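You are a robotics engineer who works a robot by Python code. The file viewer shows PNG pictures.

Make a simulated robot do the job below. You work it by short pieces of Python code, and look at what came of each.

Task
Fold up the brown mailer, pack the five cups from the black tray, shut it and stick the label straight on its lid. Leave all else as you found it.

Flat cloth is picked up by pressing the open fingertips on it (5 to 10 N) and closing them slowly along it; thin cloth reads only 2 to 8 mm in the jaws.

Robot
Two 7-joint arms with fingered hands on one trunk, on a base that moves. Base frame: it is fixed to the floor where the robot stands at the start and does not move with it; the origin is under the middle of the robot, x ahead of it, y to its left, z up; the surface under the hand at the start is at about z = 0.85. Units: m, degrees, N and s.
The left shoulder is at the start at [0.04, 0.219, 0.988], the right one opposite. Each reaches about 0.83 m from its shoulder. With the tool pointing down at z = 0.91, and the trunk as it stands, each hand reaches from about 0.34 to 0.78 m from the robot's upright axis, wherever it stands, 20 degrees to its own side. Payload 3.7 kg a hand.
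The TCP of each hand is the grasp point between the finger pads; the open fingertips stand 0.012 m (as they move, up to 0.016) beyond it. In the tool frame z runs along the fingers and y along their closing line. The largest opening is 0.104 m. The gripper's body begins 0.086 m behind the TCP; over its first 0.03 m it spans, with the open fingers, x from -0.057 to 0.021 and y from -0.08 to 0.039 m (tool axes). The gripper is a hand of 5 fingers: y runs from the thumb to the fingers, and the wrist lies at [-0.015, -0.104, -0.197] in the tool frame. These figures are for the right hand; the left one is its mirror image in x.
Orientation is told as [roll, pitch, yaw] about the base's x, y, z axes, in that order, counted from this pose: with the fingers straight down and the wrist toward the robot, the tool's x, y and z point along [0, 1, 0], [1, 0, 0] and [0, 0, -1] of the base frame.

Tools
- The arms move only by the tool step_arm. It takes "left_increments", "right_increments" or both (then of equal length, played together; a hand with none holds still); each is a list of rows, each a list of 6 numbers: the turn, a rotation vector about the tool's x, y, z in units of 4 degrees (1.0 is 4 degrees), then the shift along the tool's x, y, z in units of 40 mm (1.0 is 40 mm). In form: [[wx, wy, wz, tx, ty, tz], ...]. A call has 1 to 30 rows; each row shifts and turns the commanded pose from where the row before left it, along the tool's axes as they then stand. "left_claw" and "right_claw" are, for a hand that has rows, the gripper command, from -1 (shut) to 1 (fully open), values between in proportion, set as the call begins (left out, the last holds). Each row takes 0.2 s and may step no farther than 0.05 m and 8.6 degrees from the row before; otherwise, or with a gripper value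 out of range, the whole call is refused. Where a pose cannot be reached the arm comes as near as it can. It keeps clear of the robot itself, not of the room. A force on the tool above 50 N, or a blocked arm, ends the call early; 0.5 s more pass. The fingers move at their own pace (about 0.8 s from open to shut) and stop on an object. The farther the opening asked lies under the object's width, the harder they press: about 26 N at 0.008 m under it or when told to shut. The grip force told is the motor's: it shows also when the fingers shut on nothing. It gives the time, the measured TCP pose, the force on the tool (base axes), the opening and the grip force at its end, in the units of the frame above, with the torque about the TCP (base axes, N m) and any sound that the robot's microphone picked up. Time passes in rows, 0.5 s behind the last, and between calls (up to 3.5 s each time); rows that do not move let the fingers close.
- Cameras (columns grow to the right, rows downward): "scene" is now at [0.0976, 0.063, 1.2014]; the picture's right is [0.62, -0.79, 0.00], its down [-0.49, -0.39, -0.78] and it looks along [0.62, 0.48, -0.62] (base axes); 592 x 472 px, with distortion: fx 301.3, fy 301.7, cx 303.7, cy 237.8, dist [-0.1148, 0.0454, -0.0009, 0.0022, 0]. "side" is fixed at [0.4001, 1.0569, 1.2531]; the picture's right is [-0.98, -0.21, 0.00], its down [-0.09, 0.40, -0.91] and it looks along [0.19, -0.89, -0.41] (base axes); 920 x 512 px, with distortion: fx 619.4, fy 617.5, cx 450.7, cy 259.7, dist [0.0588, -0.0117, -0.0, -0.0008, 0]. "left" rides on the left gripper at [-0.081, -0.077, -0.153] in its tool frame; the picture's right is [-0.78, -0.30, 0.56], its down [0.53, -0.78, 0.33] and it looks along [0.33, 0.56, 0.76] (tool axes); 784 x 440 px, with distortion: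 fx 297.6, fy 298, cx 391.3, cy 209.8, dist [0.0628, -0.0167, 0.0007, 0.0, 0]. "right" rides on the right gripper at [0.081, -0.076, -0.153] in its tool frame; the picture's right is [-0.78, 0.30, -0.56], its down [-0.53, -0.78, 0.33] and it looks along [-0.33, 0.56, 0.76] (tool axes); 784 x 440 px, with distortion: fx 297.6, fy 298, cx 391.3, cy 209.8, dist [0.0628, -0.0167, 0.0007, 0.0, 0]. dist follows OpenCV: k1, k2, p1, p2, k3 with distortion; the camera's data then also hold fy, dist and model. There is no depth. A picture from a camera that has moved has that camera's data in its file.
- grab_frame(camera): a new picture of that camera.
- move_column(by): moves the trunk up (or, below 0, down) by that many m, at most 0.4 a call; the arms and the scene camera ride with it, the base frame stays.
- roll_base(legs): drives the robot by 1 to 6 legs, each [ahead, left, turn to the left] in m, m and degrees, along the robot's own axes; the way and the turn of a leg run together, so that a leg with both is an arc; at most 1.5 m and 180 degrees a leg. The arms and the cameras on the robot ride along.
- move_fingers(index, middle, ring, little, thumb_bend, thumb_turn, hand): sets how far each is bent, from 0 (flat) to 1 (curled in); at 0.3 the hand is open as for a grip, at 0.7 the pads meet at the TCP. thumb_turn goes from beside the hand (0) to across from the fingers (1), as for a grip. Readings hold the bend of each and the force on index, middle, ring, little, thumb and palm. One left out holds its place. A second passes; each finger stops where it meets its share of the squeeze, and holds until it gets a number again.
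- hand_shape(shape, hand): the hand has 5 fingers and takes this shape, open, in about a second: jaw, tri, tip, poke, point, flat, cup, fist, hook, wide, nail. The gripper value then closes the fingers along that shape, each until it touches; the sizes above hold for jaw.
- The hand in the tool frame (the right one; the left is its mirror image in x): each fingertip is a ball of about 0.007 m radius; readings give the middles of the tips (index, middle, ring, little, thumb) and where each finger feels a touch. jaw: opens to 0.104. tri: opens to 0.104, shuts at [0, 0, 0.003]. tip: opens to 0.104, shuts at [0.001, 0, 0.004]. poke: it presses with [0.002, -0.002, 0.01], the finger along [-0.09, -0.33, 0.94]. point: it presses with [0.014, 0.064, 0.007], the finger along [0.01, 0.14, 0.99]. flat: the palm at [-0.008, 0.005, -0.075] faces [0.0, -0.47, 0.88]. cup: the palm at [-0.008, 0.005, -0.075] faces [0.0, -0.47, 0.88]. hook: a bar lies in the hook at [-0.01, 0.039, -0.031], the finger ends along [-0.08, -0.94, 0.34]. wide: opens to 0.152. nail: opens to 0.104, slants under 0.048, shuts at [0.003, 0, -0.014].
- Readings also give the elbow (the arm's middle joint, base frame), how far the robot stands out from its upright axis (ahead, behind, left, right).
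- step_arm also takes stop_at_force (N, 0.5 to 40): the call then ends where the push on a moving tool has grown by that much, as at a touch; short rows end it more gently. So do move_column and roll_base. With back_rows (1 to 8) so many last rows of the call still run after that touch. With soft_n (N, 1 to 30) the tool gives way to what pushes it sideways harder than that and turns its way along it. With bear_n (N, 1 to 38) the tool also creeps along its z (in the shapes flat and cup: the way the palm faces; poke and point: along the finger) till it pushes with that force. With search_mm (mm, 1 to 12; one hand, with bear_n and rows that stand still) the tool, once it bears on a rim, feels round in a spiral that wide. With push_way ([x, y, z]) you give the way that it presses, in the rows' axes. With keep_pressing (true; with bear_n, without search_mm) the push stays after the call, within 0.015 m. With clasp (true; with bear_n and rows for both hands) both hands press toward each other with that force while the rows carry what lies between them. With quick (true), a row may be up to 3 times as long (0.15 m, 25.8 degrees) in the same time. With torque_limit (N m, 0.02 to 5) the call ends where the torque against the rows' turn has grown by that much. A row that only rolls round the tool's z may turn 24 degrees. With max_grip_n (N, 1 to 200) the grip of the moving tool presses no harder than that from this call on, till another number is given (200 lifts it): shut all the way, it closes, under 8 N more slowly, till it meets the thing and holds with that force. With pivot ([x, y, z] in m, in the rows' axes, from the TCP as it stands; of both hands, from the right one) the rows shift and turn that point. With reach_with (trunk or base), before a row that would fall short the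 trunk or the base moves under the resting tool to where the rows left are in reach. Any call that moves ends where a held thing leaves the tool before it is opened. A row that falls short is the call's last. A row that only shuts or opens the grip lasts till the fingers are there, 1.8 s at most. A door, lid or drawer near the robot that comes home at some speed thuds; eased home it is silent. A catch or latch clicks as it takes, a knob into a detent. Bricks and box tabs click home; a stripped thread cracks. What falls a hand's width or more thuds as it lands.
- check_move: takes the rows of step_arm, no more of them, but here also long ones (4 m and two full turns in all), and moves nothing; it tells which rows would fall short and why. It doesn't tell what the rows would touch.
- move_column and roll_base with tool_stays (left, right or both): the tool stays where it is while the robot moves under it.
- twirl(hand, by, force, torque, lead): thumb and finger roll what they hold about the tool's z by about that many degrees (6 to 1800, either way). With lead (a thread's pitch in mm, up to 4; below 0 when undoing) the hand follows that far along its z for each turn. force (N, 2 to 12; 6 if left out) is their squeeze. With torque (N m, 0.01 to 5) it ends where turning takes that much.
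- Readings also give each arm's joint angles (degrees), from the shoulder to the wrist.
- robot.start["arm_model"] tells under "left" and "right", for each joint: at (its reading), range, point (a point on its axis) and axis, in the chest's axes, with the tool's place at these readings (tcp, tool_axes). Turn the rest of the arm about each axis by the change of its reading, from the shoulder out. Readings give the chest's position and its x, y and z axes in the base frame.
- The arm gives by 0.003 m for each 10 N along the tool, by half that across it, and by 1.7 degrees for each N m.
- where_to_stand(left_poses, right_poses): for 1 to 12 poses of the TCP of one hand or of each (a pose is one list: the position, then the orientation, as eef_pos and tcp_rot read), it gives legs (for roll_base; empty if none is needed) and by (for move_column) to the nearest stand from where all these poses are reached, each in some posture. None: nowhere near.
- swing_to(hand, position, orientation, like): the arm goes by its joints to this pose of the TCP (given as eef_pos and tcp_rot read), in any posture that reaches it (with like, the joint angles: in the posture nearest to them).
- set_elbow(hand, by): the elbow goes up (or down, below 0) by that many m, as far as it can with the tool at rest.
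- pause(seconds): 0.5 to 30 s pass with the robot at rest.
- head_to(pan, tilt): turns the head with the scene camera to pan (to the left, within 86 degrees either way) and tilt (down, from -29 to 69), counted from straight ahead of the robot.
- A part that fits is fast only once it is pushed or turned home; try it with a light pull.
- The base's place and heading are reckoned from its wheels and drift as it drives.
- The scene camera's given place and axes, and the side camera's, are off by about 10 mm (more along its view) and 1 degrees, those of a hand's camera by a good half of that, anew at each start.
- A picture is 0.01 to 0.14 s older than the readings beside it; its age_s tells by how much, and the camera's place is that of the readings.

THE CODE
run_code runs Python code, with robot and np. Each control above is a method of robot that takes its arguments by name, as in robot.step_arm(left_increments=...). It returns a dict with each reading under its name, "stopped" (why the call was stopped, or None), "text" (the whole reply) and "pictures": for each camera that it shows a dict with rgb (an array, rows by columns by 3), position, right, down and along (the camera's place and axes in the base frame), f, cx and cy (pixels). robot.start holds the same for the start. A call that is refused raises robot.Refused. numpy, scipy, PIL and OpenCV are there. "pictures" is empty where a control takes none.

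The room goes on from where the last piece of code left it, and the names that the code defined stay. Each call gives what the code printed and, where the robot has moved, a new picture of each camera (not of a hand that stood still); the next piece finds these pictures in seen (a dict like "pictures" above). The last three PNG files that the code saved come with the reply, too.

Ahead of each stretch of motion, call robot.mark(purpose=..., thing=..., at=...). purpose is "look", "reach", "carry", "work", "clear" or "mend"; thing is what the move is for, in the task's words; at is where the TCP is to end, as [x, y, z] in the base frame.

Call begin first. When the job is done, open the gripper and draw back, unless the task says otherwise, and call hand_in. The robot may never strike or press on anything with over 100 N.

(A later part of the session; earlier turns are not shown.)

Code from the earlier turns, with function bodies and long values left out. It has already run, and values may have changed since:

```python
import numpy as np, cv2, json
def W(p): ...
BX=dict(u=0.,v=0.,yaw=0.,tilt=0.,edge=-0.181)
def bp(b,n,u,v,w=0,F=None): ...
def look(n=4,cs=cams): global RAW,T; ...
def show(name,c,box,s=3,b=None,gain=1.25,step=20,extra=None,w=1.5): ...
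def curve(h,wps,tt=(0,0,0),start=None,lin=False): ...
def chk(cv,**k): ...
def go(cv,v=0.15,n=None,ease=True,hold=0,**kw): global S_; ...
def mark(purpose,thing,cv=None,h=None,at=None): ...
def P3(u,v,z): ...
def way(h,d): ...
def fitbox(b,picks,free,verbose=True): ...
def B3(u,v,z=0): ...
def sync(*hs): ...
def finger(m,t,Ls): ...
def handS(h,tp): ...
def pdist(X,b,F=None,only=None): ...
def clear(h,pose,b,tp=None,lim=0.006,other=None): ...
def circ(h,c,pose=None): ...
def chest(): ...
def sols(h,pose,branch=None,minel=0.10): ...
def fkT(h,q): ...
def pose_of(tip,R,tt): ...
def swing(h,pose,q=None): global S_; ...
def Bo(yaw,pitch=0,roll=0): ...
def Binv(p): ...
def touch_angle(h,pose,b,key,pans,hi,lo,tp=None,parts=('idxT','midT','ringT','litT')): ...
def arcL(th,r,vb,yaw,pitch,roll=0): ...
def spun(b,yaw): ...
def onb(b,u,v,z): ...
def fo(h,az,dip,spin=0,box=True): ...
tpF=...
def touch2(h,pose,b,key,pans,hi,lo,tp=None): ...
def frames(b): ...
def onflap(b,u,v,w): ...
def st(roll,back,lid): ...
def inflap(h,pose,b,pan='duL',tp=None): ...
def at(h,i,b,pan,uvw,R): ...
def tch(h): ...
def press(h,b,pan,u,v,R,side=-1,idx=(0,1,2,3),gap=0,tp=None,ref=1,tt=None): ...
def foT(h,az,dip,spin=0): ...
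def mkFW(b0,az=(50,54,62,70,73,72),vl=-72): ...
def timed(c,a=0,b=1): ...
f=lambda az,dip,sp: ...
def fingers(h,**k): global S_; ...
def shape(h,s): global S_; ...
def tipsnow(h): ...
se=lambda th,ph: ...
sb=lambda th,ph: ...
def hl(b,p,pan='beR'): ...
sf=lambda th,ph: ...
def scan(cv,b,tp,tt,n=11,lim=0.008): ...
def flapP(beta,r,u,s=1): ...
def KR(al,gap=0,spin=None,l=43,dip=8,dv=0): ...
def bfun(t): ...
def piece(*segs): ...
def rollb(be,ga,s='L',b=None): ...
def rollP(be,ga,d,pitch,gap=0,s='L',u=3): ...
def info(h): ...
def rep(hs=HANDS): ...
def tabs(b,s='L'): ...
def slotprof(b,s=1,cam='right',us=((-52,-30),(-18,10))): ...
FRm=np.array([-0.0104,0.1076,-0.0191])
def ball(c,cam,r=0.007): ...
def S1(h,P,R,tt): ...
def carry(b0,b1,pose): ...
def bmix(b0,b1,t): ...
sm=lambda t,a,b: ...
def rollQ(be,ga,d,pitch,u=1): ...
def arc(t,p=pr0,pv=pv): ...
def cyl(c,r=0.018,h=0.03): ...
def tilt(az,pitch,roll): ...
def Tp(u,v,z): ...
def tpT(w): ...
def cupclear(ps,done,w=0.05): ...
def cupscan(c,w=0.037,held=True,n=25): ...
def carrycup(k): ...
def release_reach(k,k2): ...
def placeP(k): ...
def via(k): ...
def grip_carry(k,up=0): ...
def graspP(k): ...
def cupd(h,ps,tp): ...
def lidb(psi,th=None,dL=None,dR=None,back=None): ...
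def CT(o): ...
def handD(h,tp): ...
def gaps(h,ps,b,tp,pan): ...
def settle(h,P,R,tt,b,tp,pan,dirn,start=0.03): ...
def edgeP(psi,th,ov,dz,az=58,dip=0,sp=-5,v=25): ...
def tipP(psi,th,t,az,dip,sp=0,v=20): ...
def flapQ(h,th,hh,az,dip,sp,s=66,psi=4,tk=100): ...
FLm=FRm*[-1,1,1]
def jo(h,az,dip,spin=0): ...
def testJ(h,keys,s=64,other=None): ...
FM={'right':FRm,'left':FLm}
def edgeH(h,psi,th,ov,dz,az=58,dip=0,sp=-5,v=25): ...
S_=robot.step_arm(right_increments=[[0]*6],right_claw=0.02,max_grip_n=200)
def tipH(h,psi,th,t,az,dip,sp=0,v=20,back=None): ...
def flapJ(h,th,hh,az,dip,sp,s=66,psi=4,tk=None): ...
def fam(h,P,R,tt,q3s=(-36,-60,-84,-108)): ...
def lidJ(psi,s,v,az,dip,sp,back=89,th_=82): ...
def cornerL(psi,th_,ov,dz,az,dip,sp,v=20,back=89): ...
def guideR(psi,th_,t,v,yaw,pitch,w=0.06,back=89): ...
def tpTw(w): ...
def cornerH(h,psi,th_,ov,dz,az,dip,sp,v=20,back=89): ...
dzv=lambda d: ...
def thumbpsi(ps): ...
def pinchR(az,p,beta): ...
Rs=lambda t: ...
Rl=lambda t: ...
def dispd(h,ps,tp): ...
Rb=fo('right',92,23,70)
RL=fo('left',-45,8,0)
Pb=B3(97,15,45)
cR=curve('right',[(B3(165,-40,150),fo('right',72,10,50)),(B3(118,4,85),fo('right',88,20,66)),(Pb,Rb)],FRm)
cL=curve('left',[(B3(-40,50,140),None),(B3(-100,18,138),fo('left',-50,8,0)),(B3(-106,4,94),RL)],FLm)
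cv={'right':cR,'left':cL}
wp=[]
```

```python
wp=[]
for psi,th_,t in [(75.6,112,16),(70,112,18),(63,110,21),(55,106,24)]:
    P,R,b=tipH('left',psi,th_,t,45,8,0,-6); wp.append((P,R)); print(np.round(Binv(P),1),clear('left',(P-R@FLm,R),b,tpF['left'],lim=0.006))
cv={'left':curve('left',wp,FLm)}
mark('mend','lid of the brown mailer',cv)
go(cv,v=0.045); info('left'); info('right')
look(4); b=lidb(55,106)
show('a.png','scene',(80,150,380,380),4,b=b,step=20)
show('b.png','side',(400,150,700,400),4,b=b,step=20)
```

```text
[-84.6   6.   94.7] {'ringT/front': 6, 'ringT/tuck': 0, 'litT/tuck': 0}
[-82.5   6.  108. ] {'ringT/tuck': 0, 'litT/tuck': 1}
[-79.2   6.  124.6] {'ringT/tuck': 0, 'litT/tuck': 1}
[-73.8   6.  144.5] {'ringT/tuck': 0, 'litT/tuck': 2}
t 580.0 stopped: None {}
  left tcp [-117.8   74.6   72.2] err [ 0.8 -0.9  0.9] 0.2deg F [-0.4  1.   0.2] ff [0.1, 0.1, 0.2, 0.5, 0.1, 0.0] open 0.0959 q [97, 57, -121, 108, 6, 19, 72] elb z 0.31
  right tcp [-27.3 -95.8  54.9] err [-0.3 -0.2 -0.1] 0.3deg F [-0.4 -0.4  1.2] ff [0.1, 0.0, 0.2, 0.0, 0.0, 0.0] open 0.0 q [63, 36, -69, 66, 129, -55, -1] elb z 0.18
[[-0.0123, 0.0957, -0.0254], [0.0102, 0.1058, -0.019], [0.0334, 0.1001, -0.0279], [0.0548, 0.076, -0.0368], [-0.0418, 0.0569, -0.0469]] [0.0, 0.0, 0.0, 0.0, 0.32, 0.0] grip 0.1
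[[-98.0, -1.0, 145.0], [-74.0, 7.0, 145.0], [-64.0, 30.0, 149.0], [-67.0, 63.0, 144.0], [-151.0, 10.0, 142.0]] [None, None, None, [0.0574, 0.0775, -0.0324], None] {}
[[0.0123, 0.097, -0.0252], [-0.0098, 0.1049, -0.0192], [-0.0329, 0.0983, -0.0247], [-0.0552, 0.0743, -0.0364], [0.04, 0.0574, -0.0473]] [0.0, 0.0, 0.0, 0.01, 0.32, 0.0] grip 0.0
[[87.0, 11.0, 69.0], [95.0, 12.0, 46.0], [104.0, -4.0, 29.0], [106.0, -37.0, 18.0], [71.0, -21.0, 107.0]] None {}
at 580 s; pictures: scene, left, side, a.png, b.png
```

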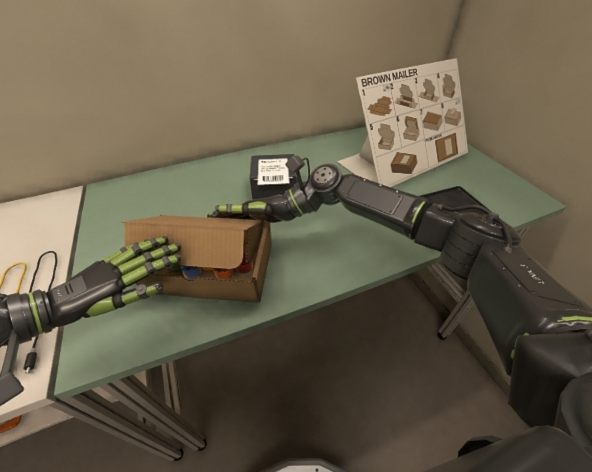

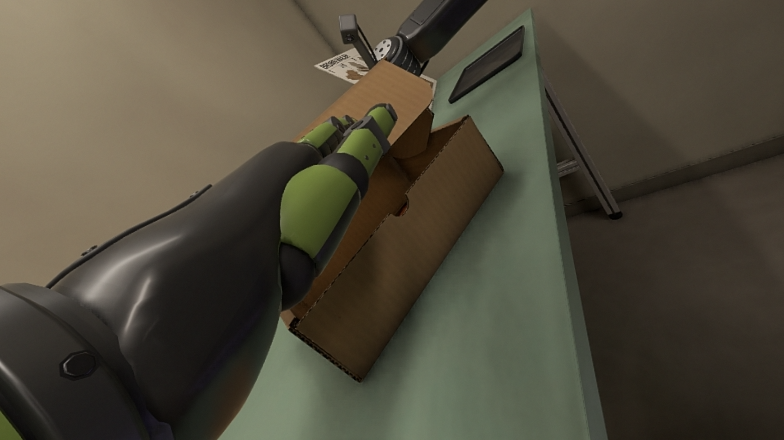

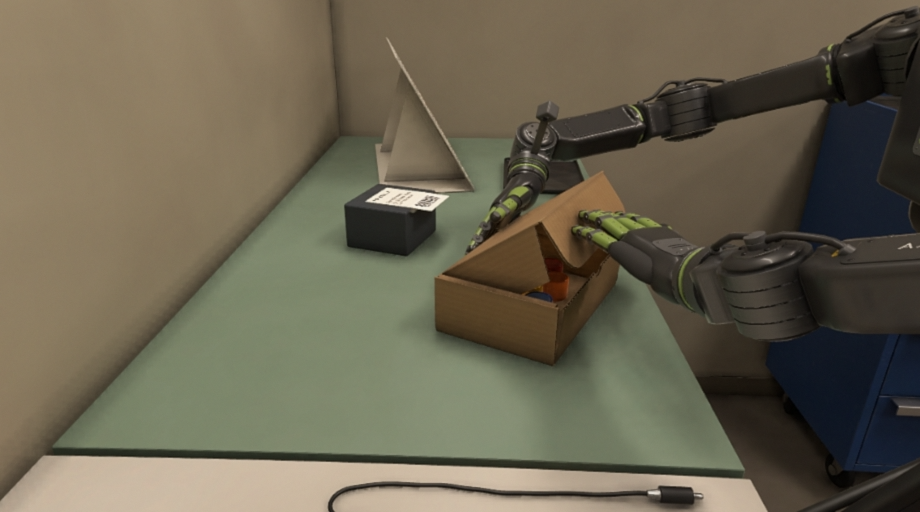

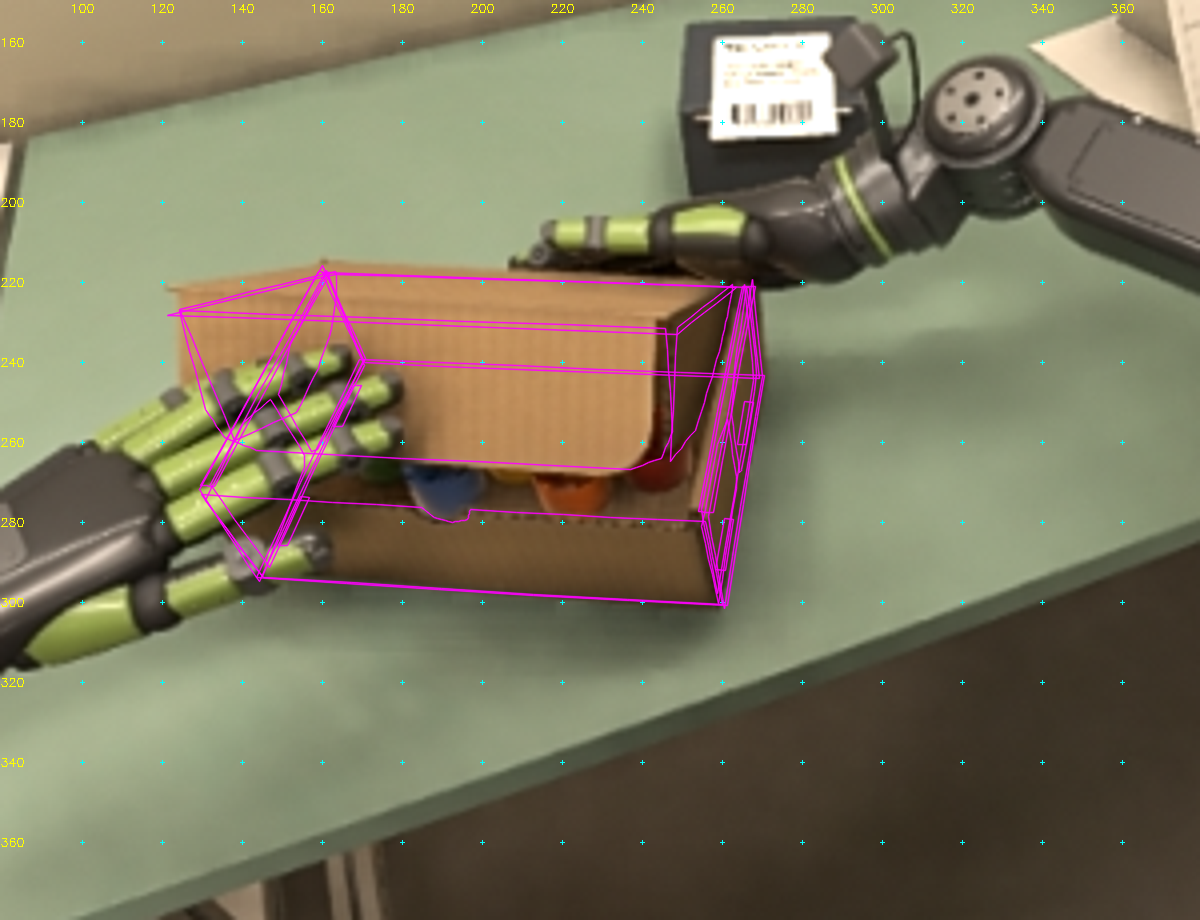

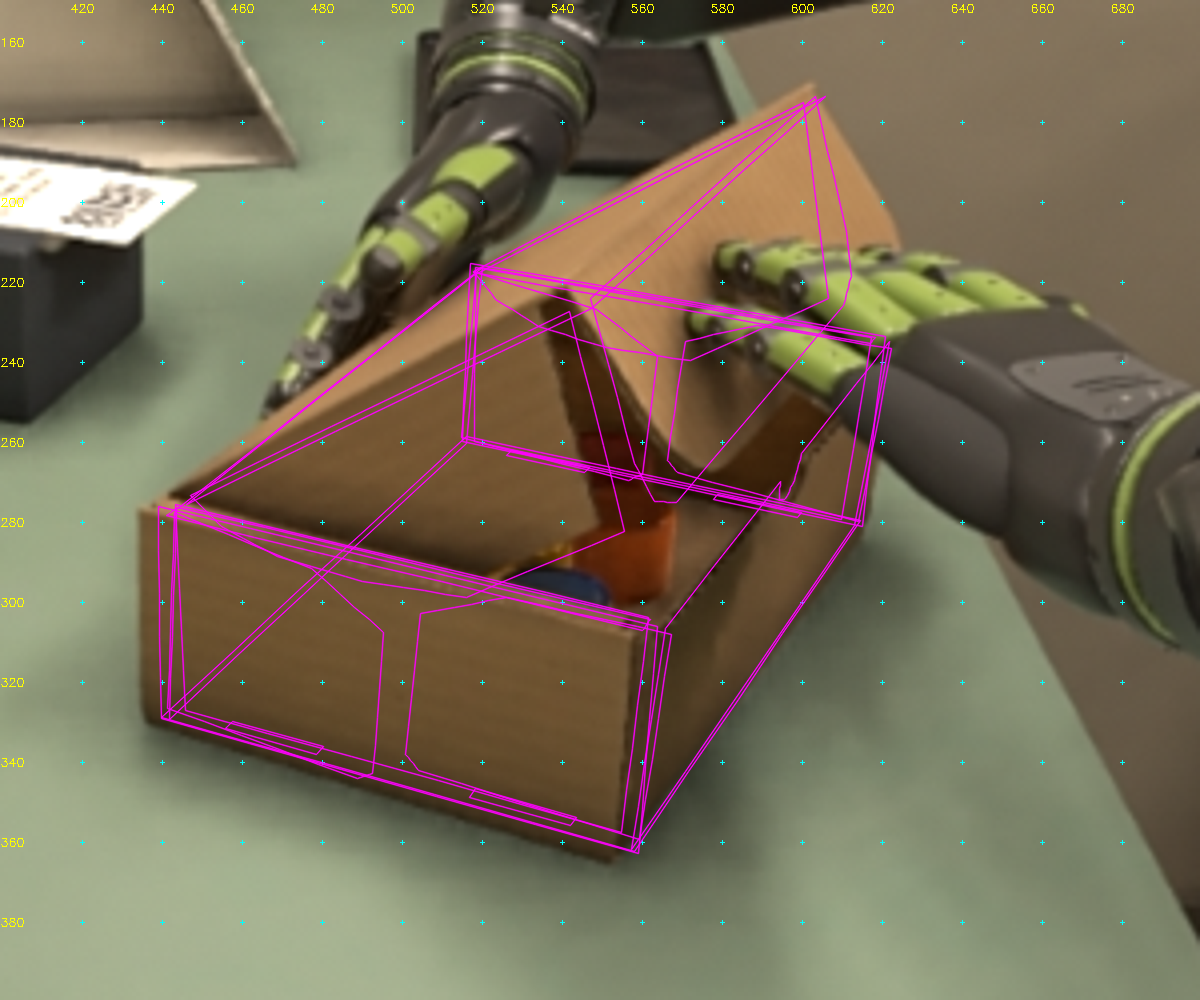

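```python
b=lidb(52,96)
picks=[('side','outL',-78,120.7,-1.5,(553.5,363.5)),('side','outL',78,120.7,-1.5,(436,329.5)),('side','outL',78,194.7,-1.5,(434,277)),('side','outL',-78,194.7,-1.5,(557,307)),
('side','lid',302,111,-1.5,(539,221)),('side','lid',302,-111,-1.5,(602,170.5)),('side','tuck',370,86,0,(579,266.5)),
('scene','outR',-78,-120.7,-1.5,(260,300.5)),('scene','lid',302,111,-1.5,(121,221.5)),('scene','lid',302,-111,-1.5,(246,229)),('scene','tuck',370,-86,0,(234,267.5)),('scene','back',151,118,-1.5,(160,214.5))]
fitbox(b,picks,['u','v','yaw','lid','tuck','back'])
show('a.png','scene',(100,190,300,320),6,b=b,step=20)
show('b.png','side',(420,150,660,380),5,b=b,step=20)
```

```text
{'u': -0.0135, 'v': -0.034, 'yaw': -26.0152, 'lid': 50.9714, 'tuck': 90.9495, 'back': 92.4446} [-0.3  0.8 -1.1  0.1 -0.  -0.4  0.6  0.3 -0.1 -0.3 -0.5 -1.3  0.   1.3
  0.7  0.6  0.   0.6  1.5 -1.  -1.5  1.   1.1  0.7]
at 580 s; pictures: a.png, b.png
```

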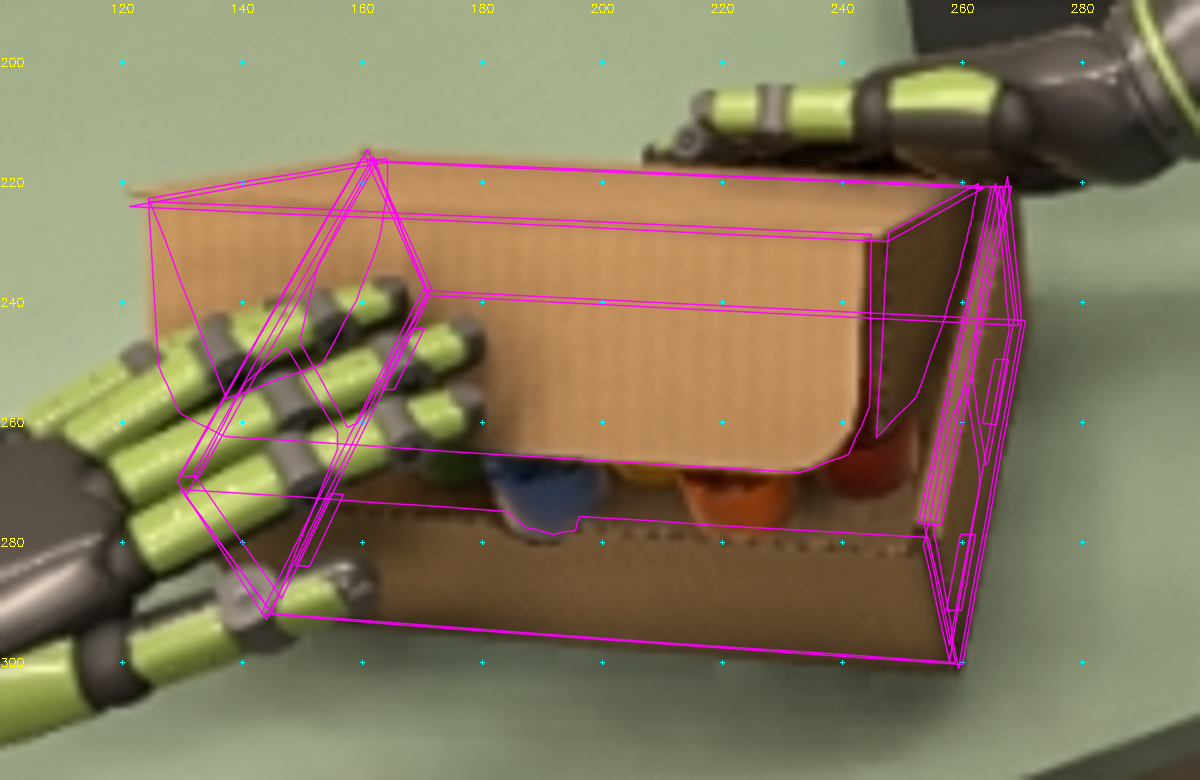

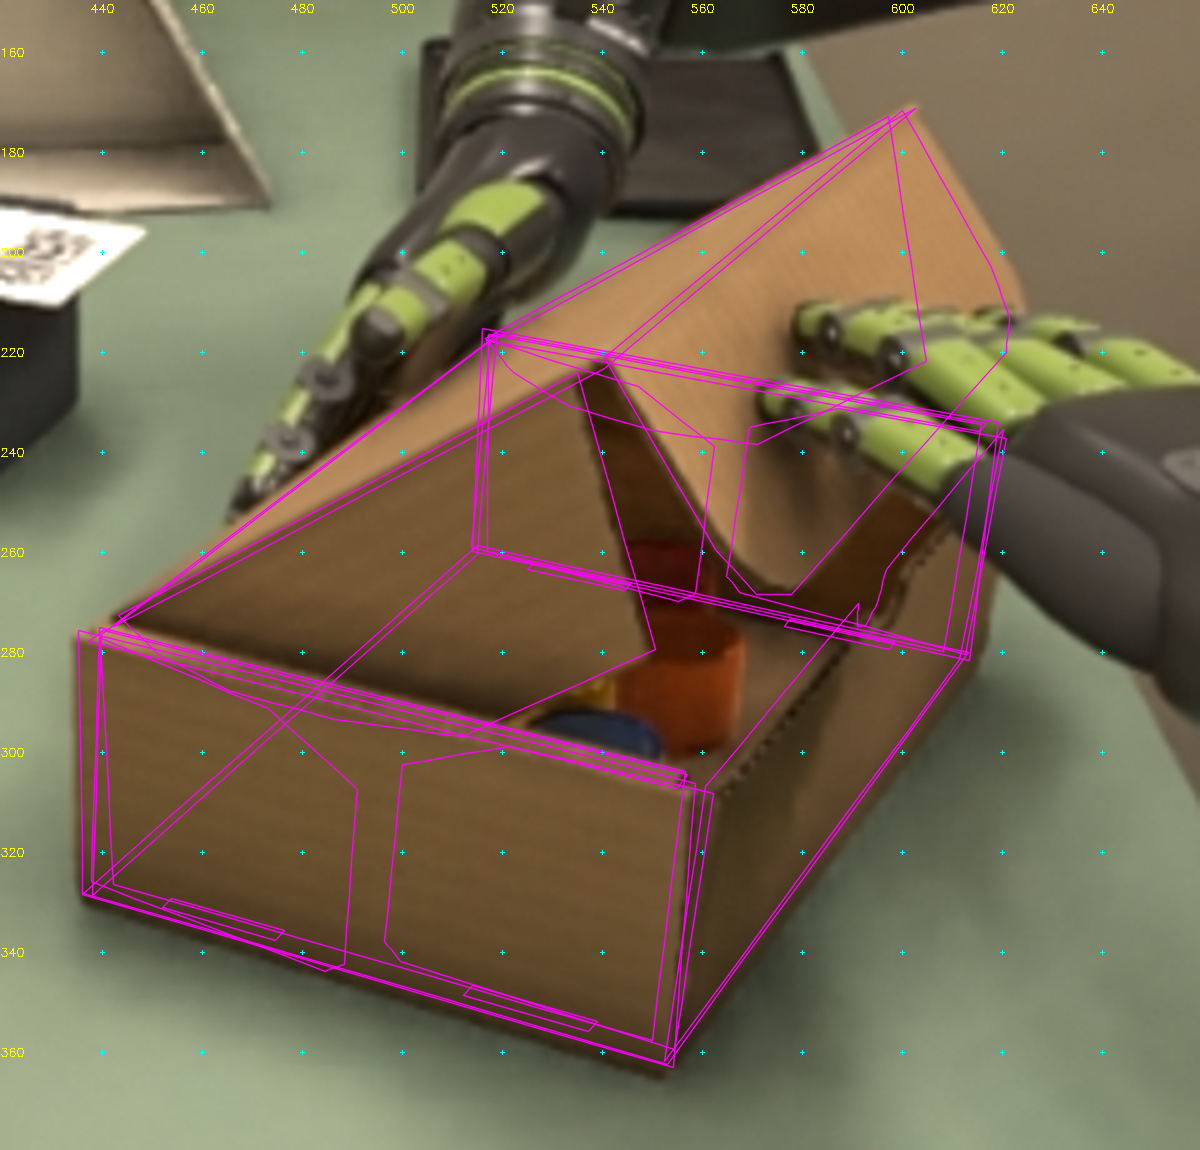

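```python
BX.update({k:b[k] for k in('u','v','yaw','lid','tuck','back')}); sync('left','right')
tpR=tpF['right']
def lidR(psi,s,az,dip,sp,v=0,pen=0,th_=-70):
    b=lidb(psi,th_); R=fo('right',az,dip,sp); n=frames(b)['lid'][0][:,2]
    P=settle('right',bp(b,'lid',151+s,v,-9),R,FRm,b,tpR,'lid',n)+n*pen*1e-3
    return P,R,b
for s,az,dip,sp in [(90,90,10,30),(95,95,10,30),(100,100,8,30),(95,95,14,36),(100,95,12,40)]:
    P,R,b=lidR(62,s,az,dip,sp); ps=(P-R@FRm,R); so=sols('right',ps,False,minel=0.05)
    print(s,az,dip,sp,np.round(Binv(P)),{k:(float(a),c) for k,(a,c) in gaps('right',ps,b,tpR,'lid')[1].items()},round(gaps('right',ps,b,tpR,'tuck')[0]*1e3),round(so[0][0]),np.round(so[0][1]).tolist())
def underL(psi,th_,t,az=45,dip=4,sp=0,v=-20):
    b=lidb(psi,th_); R=fo('left',-az,dip,sp); n=frames(b)['tuck'][0][:,2]
    tt=tpF['left'][2]; P=bp(b,'tuck',302+t,v+24,9)
    d=-n if n[2]>-0.2 else np.array([0,0,1.])
    Q=settle('left',P,R,tt,b,tpF['left'],'tuck',d,start=0.04)
    return Q-R@tt+R@FLm,R,b
tpF['left']=np.array([[-0.0127,0.0963,-0.0232],[0.0106,0.1062,-0.0207],[0.0329,0.0967,-0.0239],[0.0547,0.0748,-0.038],[-0.0405,0.0575,-0.047]])
for psi,th_,t in [(53,82,54),(57,60,54),(60,30,54),(62,0,54),(62,-30,54),(62,-65,54)]:
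    P,R,b=underL(psi,th_,t); ps=(P-R@FLm,R); so=sols('left',ps,False) or sols('left',ps)
    print(psi,th_,np.round(Binv(P)),{k:(float(a),c) for k,(a,c) in gaps('left',ps,b,tpF['left'],'tuck')[1].items()},round(so[0][0]),np.round(so[0][1]).tolist(),'tip',np.round(Binv(bp(b,'tuck',370,0)))[[0,2]])
```

```text
90 90 10 30 [  4.   0. 135.] {'thb': (0.0, [284, -107])} 2 44 [56.0, 50.0, -66.0, 100.0, 116.0, -33.0, -20.0]
95 95 10 30 [ -2.   0. 133.] {'thb': (-0.0, [281, -110]), 'ring': (4.9, [224, -12]), 'idx': (5.3, [269, -12]), 'lit': (6.1, [202, -38]), 'mid': (7.3, [246, -2])} 0 49 [49.0, 46.0, -54.0, 95.0, 115.0, -45.0, -24.0]
100 100 8 30 [ -7.   0. 134.] {'thb': (0.1, [275, -113]), 'ring': (3.6, [228, -10]), 'idx': (4.2, [273, -14]), 'lit': (5.0, [204, -34]), 'mid': (6.0, [251, -2])} 1 54 [40.0, 36.0, -36.0, 90.0, 108.0, -61.0, -28.0]
95 95 14 36 [ -4.   0. 130.] {'ring': (0.0, [225, -13]), 'lit': (0.8, [204, -41]), 'mid': (3.8, [246, -2]), 'idx': (4.6, [270, -10]), 'thb': (6.5, [286, -108])} 0 47 [55.0, 48.0, -60.0, 97.0, 115.0, -45.0, -15.0]
100 95 12 40 [ -7.   0. 136.] {'lit': (0.0, [210, -41]), 'ring': (1.5, [230, -13]), 'mid': (7.2, [251, -2])} -3 47 [50.0, 46.0, -54.0, 97.0, 114.0, -47.0, -12.0]
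53 82 [-86. -20. 101.] {'ring': (0.0, [378, 20]), 'lit': (0.2, [379, 50]), 'mid': (0.4, [380, -7])} 38 [40.0, 55.0, -60.0, 106.0, 124.0, -28.0, -68.0] tip [-95. 118.]
57 60 [-104.  -20.  110.] {'ring': (0.0, [376, 20]), 'lit': (0.2, [376, 50]), 'mid': (0.3, [378, -7])} 34 [44.0, 60.0, -66.0, 110.0, 130.0, -25.0, -72.0] tip [-113.  126.]
60 30 [-118.  -20.  135.] {'ring': (0.1, [375, 20]), 'lit': (0.4, [372, 48]), 'mid': (1.0, [376, -9])} 29 [51.0, 64.0, -72.0, 115.0, 135.0, -22.0, -72.0] tip [-125.  150.]
62 0 [-119.  -20.  164.] {'ring': (0.1, [370, 15]), 'lit': (0.6, [371, 46]), 'mid': (2.6, [372, -13])} 26 [60.0, 66.0, -78.0, 118.0, 136.0, -21.0, -68.0] tip [-119.  178.]
62 -30 [-103.  -20.  189.] {'ring': (0.1, [356, 4]), 'lit': (3.4, [356, 38]), 'mid': (6.2, [363, -19])} 27 [65.0, 65.0, -78.0, 117.0, 132.0, -23.0, -61.0] tip [-95. 203.]
62 -65 [-73. -20. 203.] {'ring': (0.0, [356, 4]), 'lit': (2.9, [354, 38])} 32 [68.0, 60.0, -78.0, 112.0, 130.0, -25.0, -56.0] tip [-56. 214.]
at 580 s; pictures: none, as the robot has not moved
```

```python
RL2=fo('left',-45,4,0)
Pu,_,_=underL(53.4,82,48); print(np.round(Binv(Pu)))
cL=curve('left',[(B3(-108,0,138),None),(B3(-121,-8,118),fo('left',-45,5,0)),(B3(-112,-16,99),RL2),(B3(-84,-20,97),RL2)],FLm)
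P1,R1,_=lidR(54,85,95,14,39,v=10); print(np.round(Binv(P1)))
cR=curve('right',[(B3(100,14,95),fo('right',93,19,62)),(B3(60,12,140),fo('right',94,15,48)),(P1,R1)],FRm)
cv={'left':cL,'right':cR}
scan(cv,lambda t:lidb(53.4,91-9*min(t*6,1)),tpF,FM,n=15); chk(cv,v=0.1)
```

```text
[-82. -20.  99.]
[ 11.  10. 133.]
0.00 l [-76, 3, 146] {'midT/tuck': 5, 'ringT/tuck': -3, 'litT/tuck': 0} 36 r [94, 14, 45] {'idx/back': 6, 'idxT/back': -1, 'palm/back': 5, 'idx/lid': 6, 'idxT/lid': 1, 'palm/lid': 7, 'thb/lid': 7, 'palm/beR': 5, 'palm/duR': 8, 'palm/outR': 1, 'palm/topR': 4, 'palm/inR': 5} 51
0.07 l [-85, 3, 145] {'ringT/tuck': 1, 'litT/tuck': 4} 34 r [97, 14, 57] {'idxT/back': 3, 'idxT/lid': 3} 51
0.14 l [-94, 3, 144] {'ringT/tuck': 4, 'litT/tuck': 7} 33 r [99, 14, 69] {} 51
0.21 l [-101, 2, 141] {'ringT/tuck': 6} 32 r [100, 14, 80] {} 51
0.29 l [-107, 1, 139] {} 31 r [100, 14, 91] {} 51
0.36 l [-112, -2, 135] {} 30 r [99, 14, 101] {} 50
0.43 l [-117, -5, 128] {} 30 r [94, 14, 112] {} 50
0.50 l [-121, -7, 121] {} 31 r [86, 13, 123] {} 50
0.57 l [-120, -9, 114] {} 31 r [77, 13, 133] {} 51
0.64 l [-117, -12, 106] {} 33 r [67, 12, 139] {} 52
0.71 l [-113, -15, 100] {} 34 r [57, 12, 140] {} 53
0.79 l [-109, -17, 98] {} 34 r [47, 11, 140] {} 54
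0.86 l [-102, -19, 98] {} 35 r [36, 11, 139] {} 55
0.93 l [-94, -20, 97] {'mid/tuck': 8, 'midT/tuck': 7, 'ring/tuck': 5, 'ringT/tuck': 5, 'lit/tuck': 6, 'litT/tuck': 6} 37 r [24, 10, 137] {} 55
1.00 l [-84, -20, 97] {'mid/tuck': 2, 'midT/tuck': 2, 'ring/tuck': 2, 'ringT/tuck': 6, 'lit/tuck': 2, 'litT/tuck': 6} 39 r [11, 10, 133] {'idxT/lid': -1, 'midT/lid': 1, 'ringT/lid': -1, 'litT/lid': 2, 'thb/lid': -1, 'thbT/lid': 2, 'thbT/tuck': 7, 'thb/duR': 1} 52
rows 8 every row is in reach
left fingertips at the last pose, as now bent (base frame): [[0.342, 0.314, 0.944], [0.368, 0.314, 0.945], [0.383, 0.333, 0.948], [0.391, 0.366, 0.942], [0.296, 0.34, 0.939]]
right fingertips at the last pose, as now bent (base frame): [[0.449, 0.308, 0.997], [0.468, 0.312, 0.981], [0.482, 0.296, 0.969], [0.489, 0.264, 0.957], [0.414, 0.274, 1.018]]
at 580 s; pictures: scene, side
```

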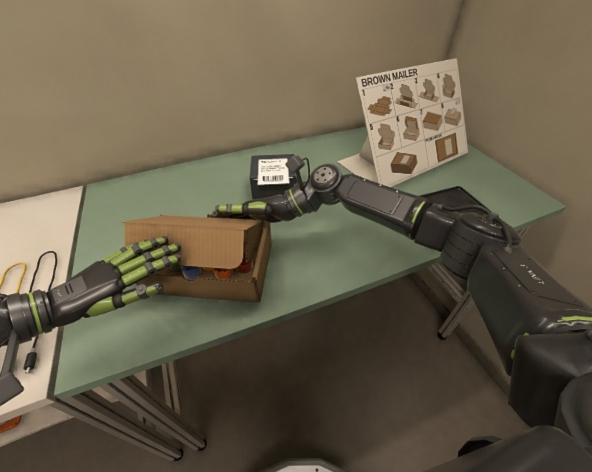

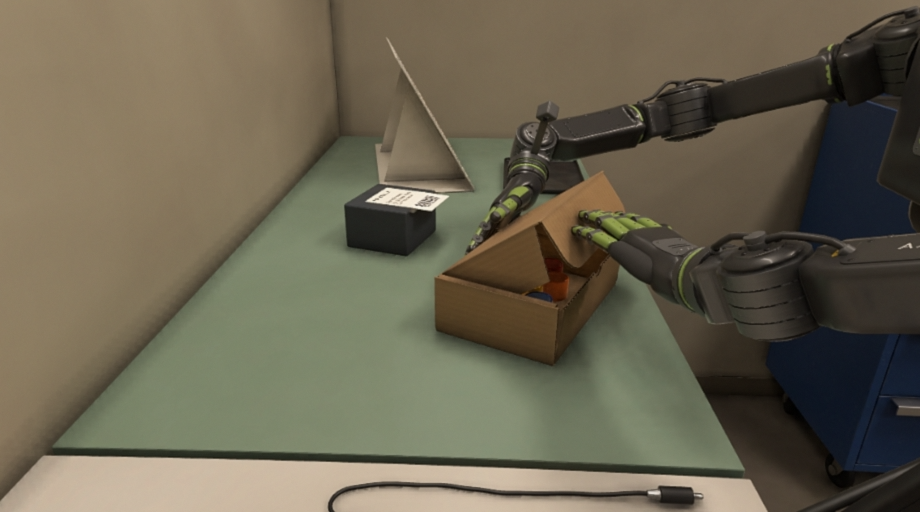

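```python
cR=curve('right',[(B3(101,14,62),None),(B3(101,14,98),fo('right',93,19,62)),(B3(60,12,141),fo('right',94,15,48)),(P1,R1)],FRm)
cv={'left':cL,'right':cR}
mark('mend','tuck flap of the brown mailer',cv,'left')
go(cv,v=0.085); info('left'); info('right')
look(4); b=lidb(54,82)
show('a.png','scene',(80,150,380,380),4,b=b,step=20)
show('b.png','side',(420,140,700,380),4.5,b=b,step=20)
```

```text
t 582.6 stopped: None {}
  left tcp [-133.3   53.6   18.1] err [-1.   0.4 -0.2] 0.0deg F [-0.6 -0.3 -0.3] ff [0.0, 0.0, 0.1, 0.1, 0.0, 0.0] open 0.0959 q [77, 56, -109, 106, 10, 18, 57] elb z 0.25
  right tcp [-84.6 -84.5  92.8] err [ 0.6  0.4 -0.4] 0.3deg F [ 0.   0.7 -0.3] ff [0.0, 0.1, 0.1, 0.0, 0.0, 0.0] open 0.0 q [61, 46, -66, 91, 123, -44, -18] elb z 0.20
[[-0.0123, 0.0957, -0.0254], [0.0102, 0.1058, -0.019], [0.0318, 0.0972, -0.0244], [0.0548, 0.076, -0.0368], [-0.0418, 0.0569, -0.0469]] [0.0, 0.0, 0.01, 0.0, 0.32, 0.0] grip 0.1
[[-111.0, -27.0, 95.0], [-86.0, -19.0, 96.0], [-78.0, 3.0, 95.0], [-79.0, 37.0, 93.0], [-163.0, -16.0, 89.0]] None {}
[[0.0113, 0.0966, -0.0236], [-0.0098, 0.1049, -0.0192], [-0.0329, 0.0983, -0.0247], [-0.0552, 0.0743, -0.0364], [0.04, 0.0574, -0.0473]] [0.0, 0.0, 0.0, 0.01, 0.32, 0.0] grip 0.0
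[[-7.0, 1.0, 146.0], [10.0, 8.0, 132.0], [29.0, -2.0, 120.0], [45.0, -30.0, 108.0], [-30.0, -42.0, 169.0]] None {}
at 583 s; pictures: scene, right, left, side, a.png, b.png
```

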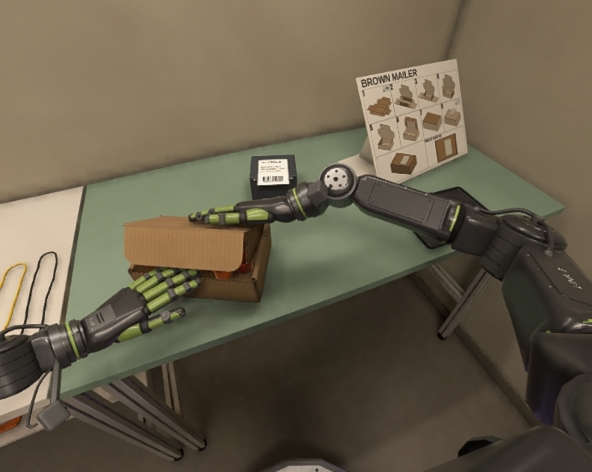

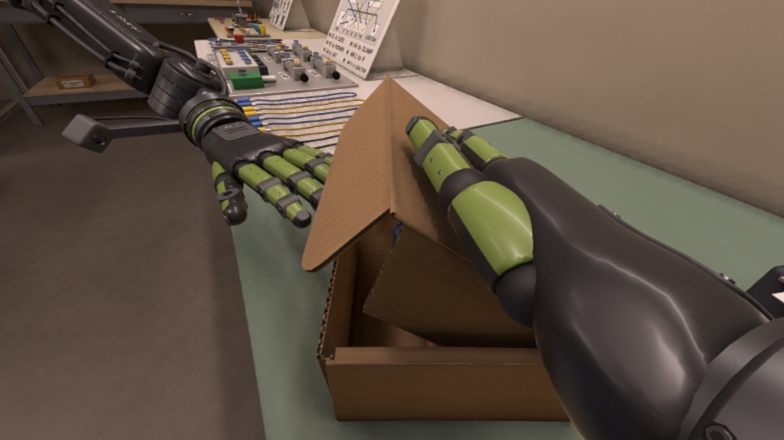

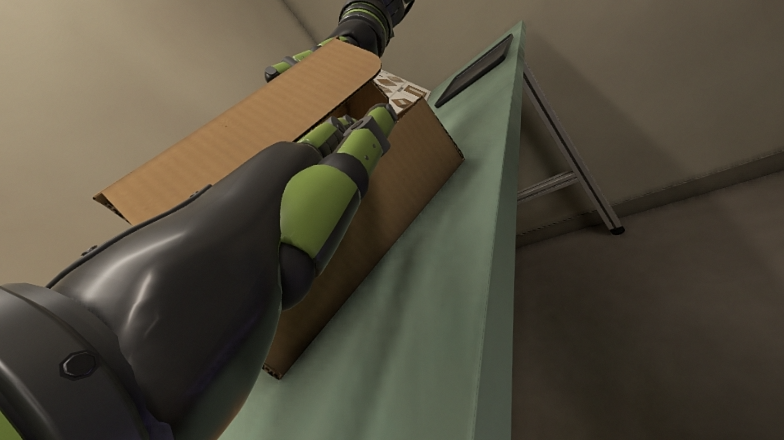

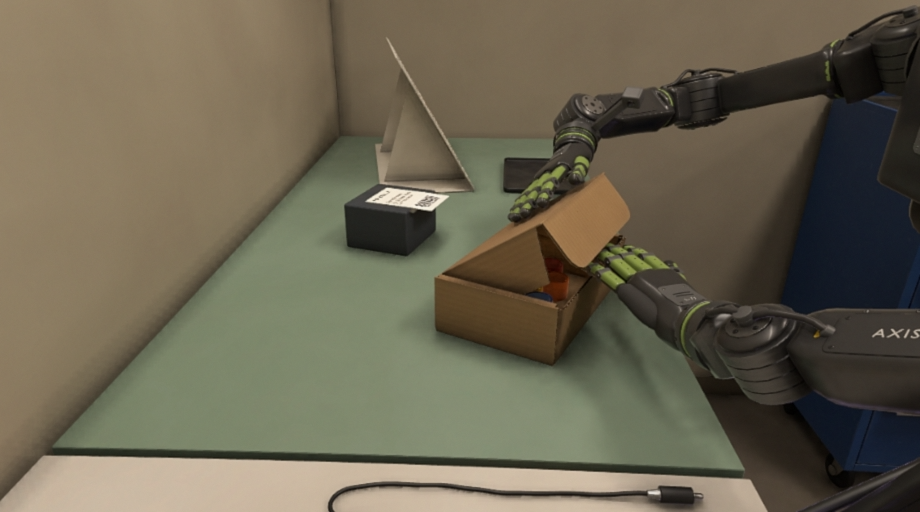

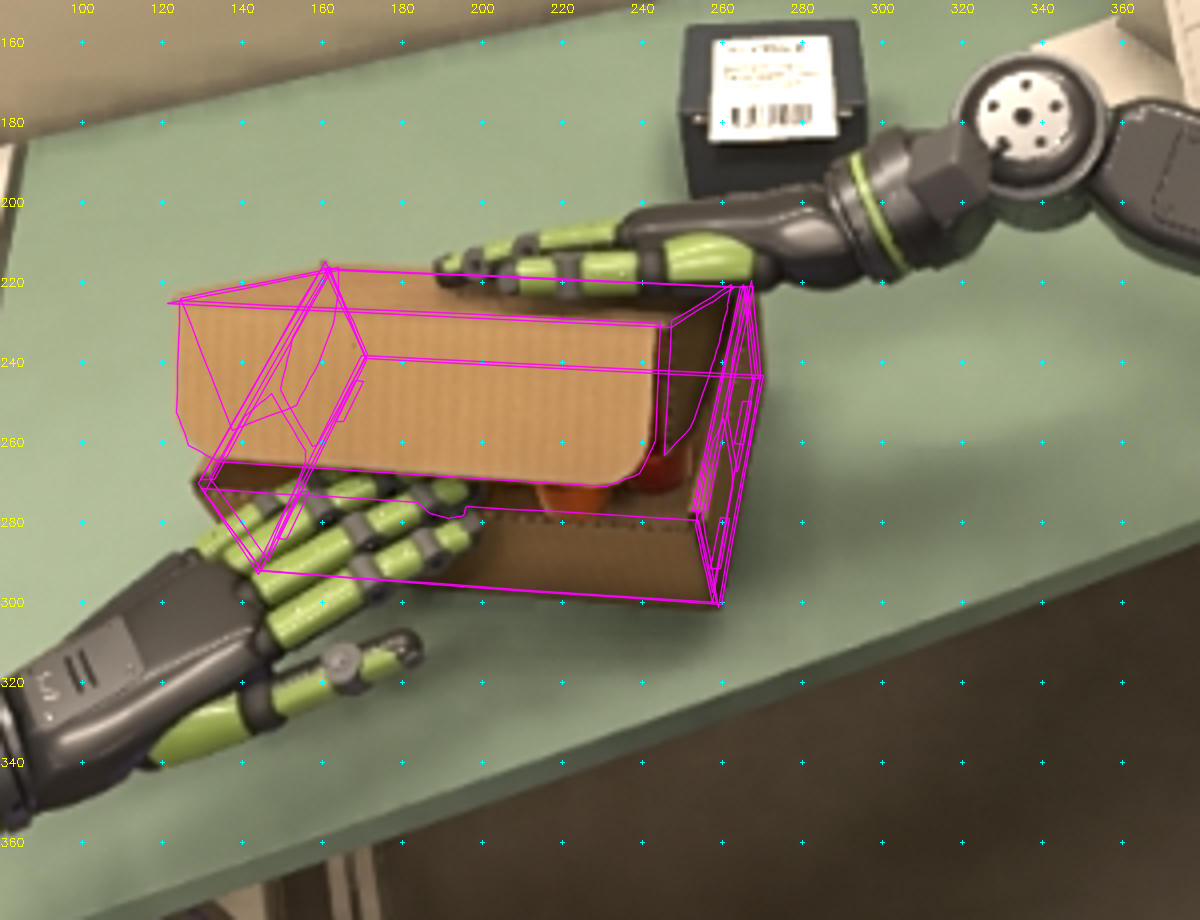

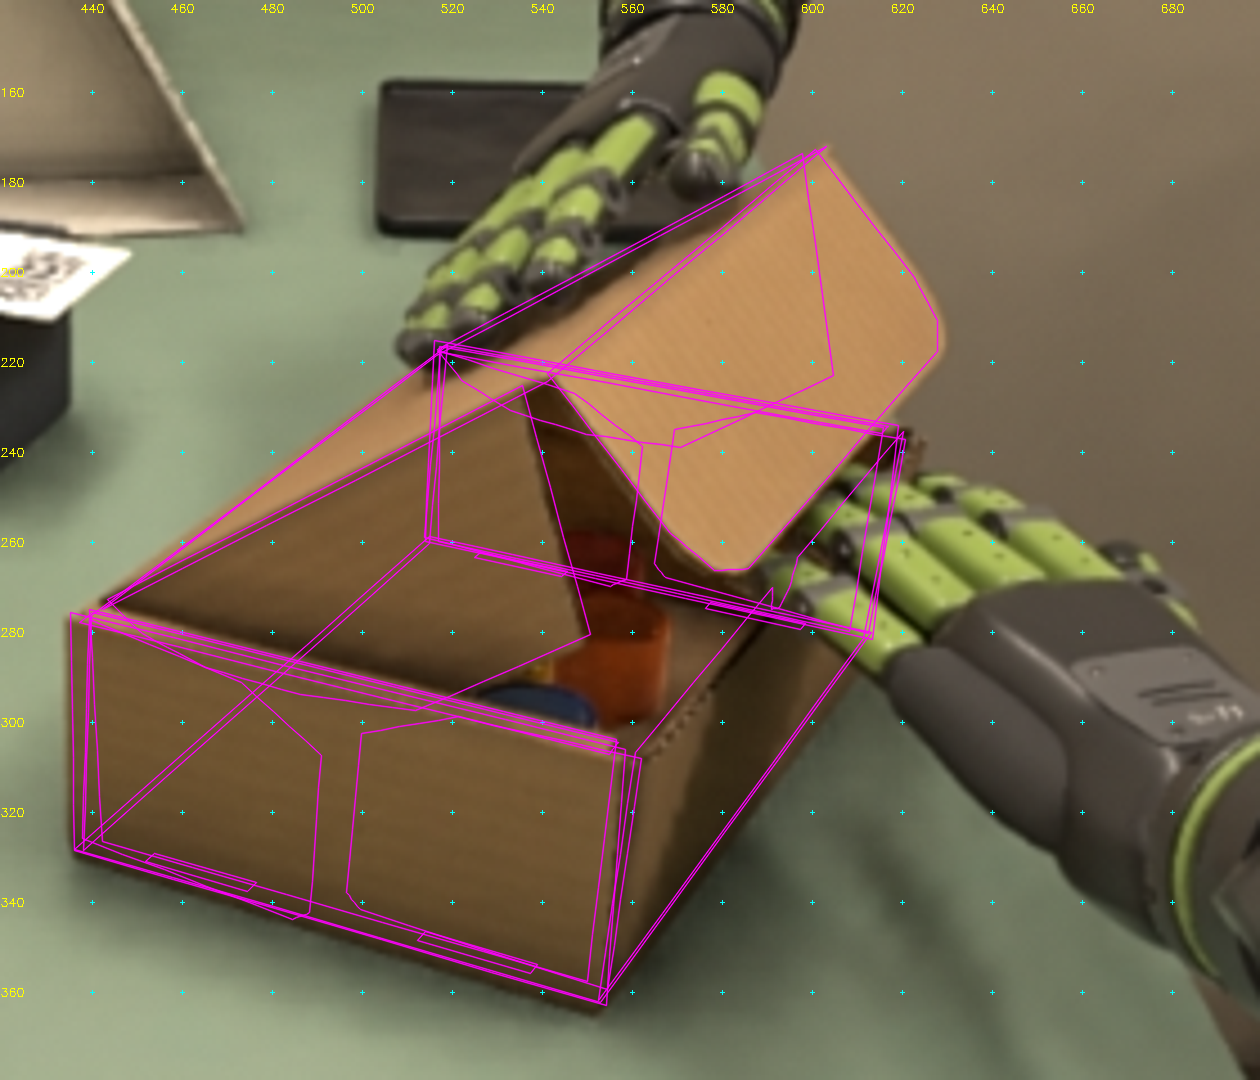

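```python
wp=[underL(psi,th_,t)[:2] for psi,th_,t in [(55,74,50),(57,55,50),(59,30,50),(61,0,50),(62,-28,52)]]
print([np.round(Binv(p)).tolist() for p,_ in wp])
P2,R2,_=lidR(67,85,95,14,27,v=10); print(np.round(Binv(P2)))
cv={'left':curve('left',wp,FLm),'right':curve('right',[(P2,R2)],FRm)}
mark('mend','tuck flap of the brown mailer',cv,'left')
go(cv,v=0.055,hold=2); info('left'); info('right')
look(4); b=lidb(62,-28)
show('a.png','scene',(80,150,380,380),4,b=b,step=20)
show('b.png','side',(420,120,700,380),4.5,b=b,step=20)
```

```text
[[-90.0, -20.0, 101.0], [-103.0, -20.0, 114.0], [-113.0, -20.0, 137.0], [-114.0, -20.0, 166.0], [-103.0, -20.0, 186.0]]
[  0.  10. 118.]
t 585.4 stopped: None {}
  left tcp [-148.6   62.4  108.2] err [1.1 0.8 0.8] 0.1deg F [-1.3  0.5 -1.3] ff [0.1, 0.0, 1.4, 0.0, 0.0, 0.1] open 0.0959 q [99, 62, -119, 116, 6, 16, 72] elb z 0.32
  right tcp [-82.1 -88.   69.1] err [ 1.6 -0.6  2.2] 0.6deg F [-0.8 -0.8  3.4] ff [2.1, 0.1, 0.3, 0.1, 0.4, 0.0] open 0.0 q [58, 47, -66, 93, 118, -41, -27] elb z 0.18
[[-0.0123, 0.0957, -0.0254], [0.0117, 0.1061, -0.02], [0.0321, 0.0976, -0.0249], [0.0548, 0.076, -0.0368], [-0.0418, 0.0569, -0.0469]] [0.0, 0.0, 0.0, 0.0, 0.32, 0.0] grip 0.0
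[[-128.0, -26.0, 185.0], [-103.0, -17.0, 187.0], [-95.0, 4.0, 186.0], [-97.0, 38.0, 183.0], [-180.0, -15.0, 179.0]] [None, None, [0.0355, 0.1049, -0.0242], None, None] {}
[[0.0125, 0.0972, -0.0248], [-0.0112, 0.1076, -0.0221], [-0.0329, 0.0983, -0.0247], [-0.0552, 0.0743, -0.0364], [0.0407, 0.0576, -0.0469]] [0.0, 0.0, 0.0, 0.01, 0.32, 0.0] grip 0.0
[[-18.0, -2.0, 132.0], [4.0, 8.0, 123.0], [22.0, -2.0, 112.0], [42.0, -29.0, 102.0], [-44.0, -46.0, 147.0]] [[0.0123, 0.094, -0.0196], None, [-0.0324, 0.0949, -0.0199], None, [0.0407, 0.0532, -0.0409]] {}
at 585 s; pictures: scene, right, left, side, a.png, b.png
```

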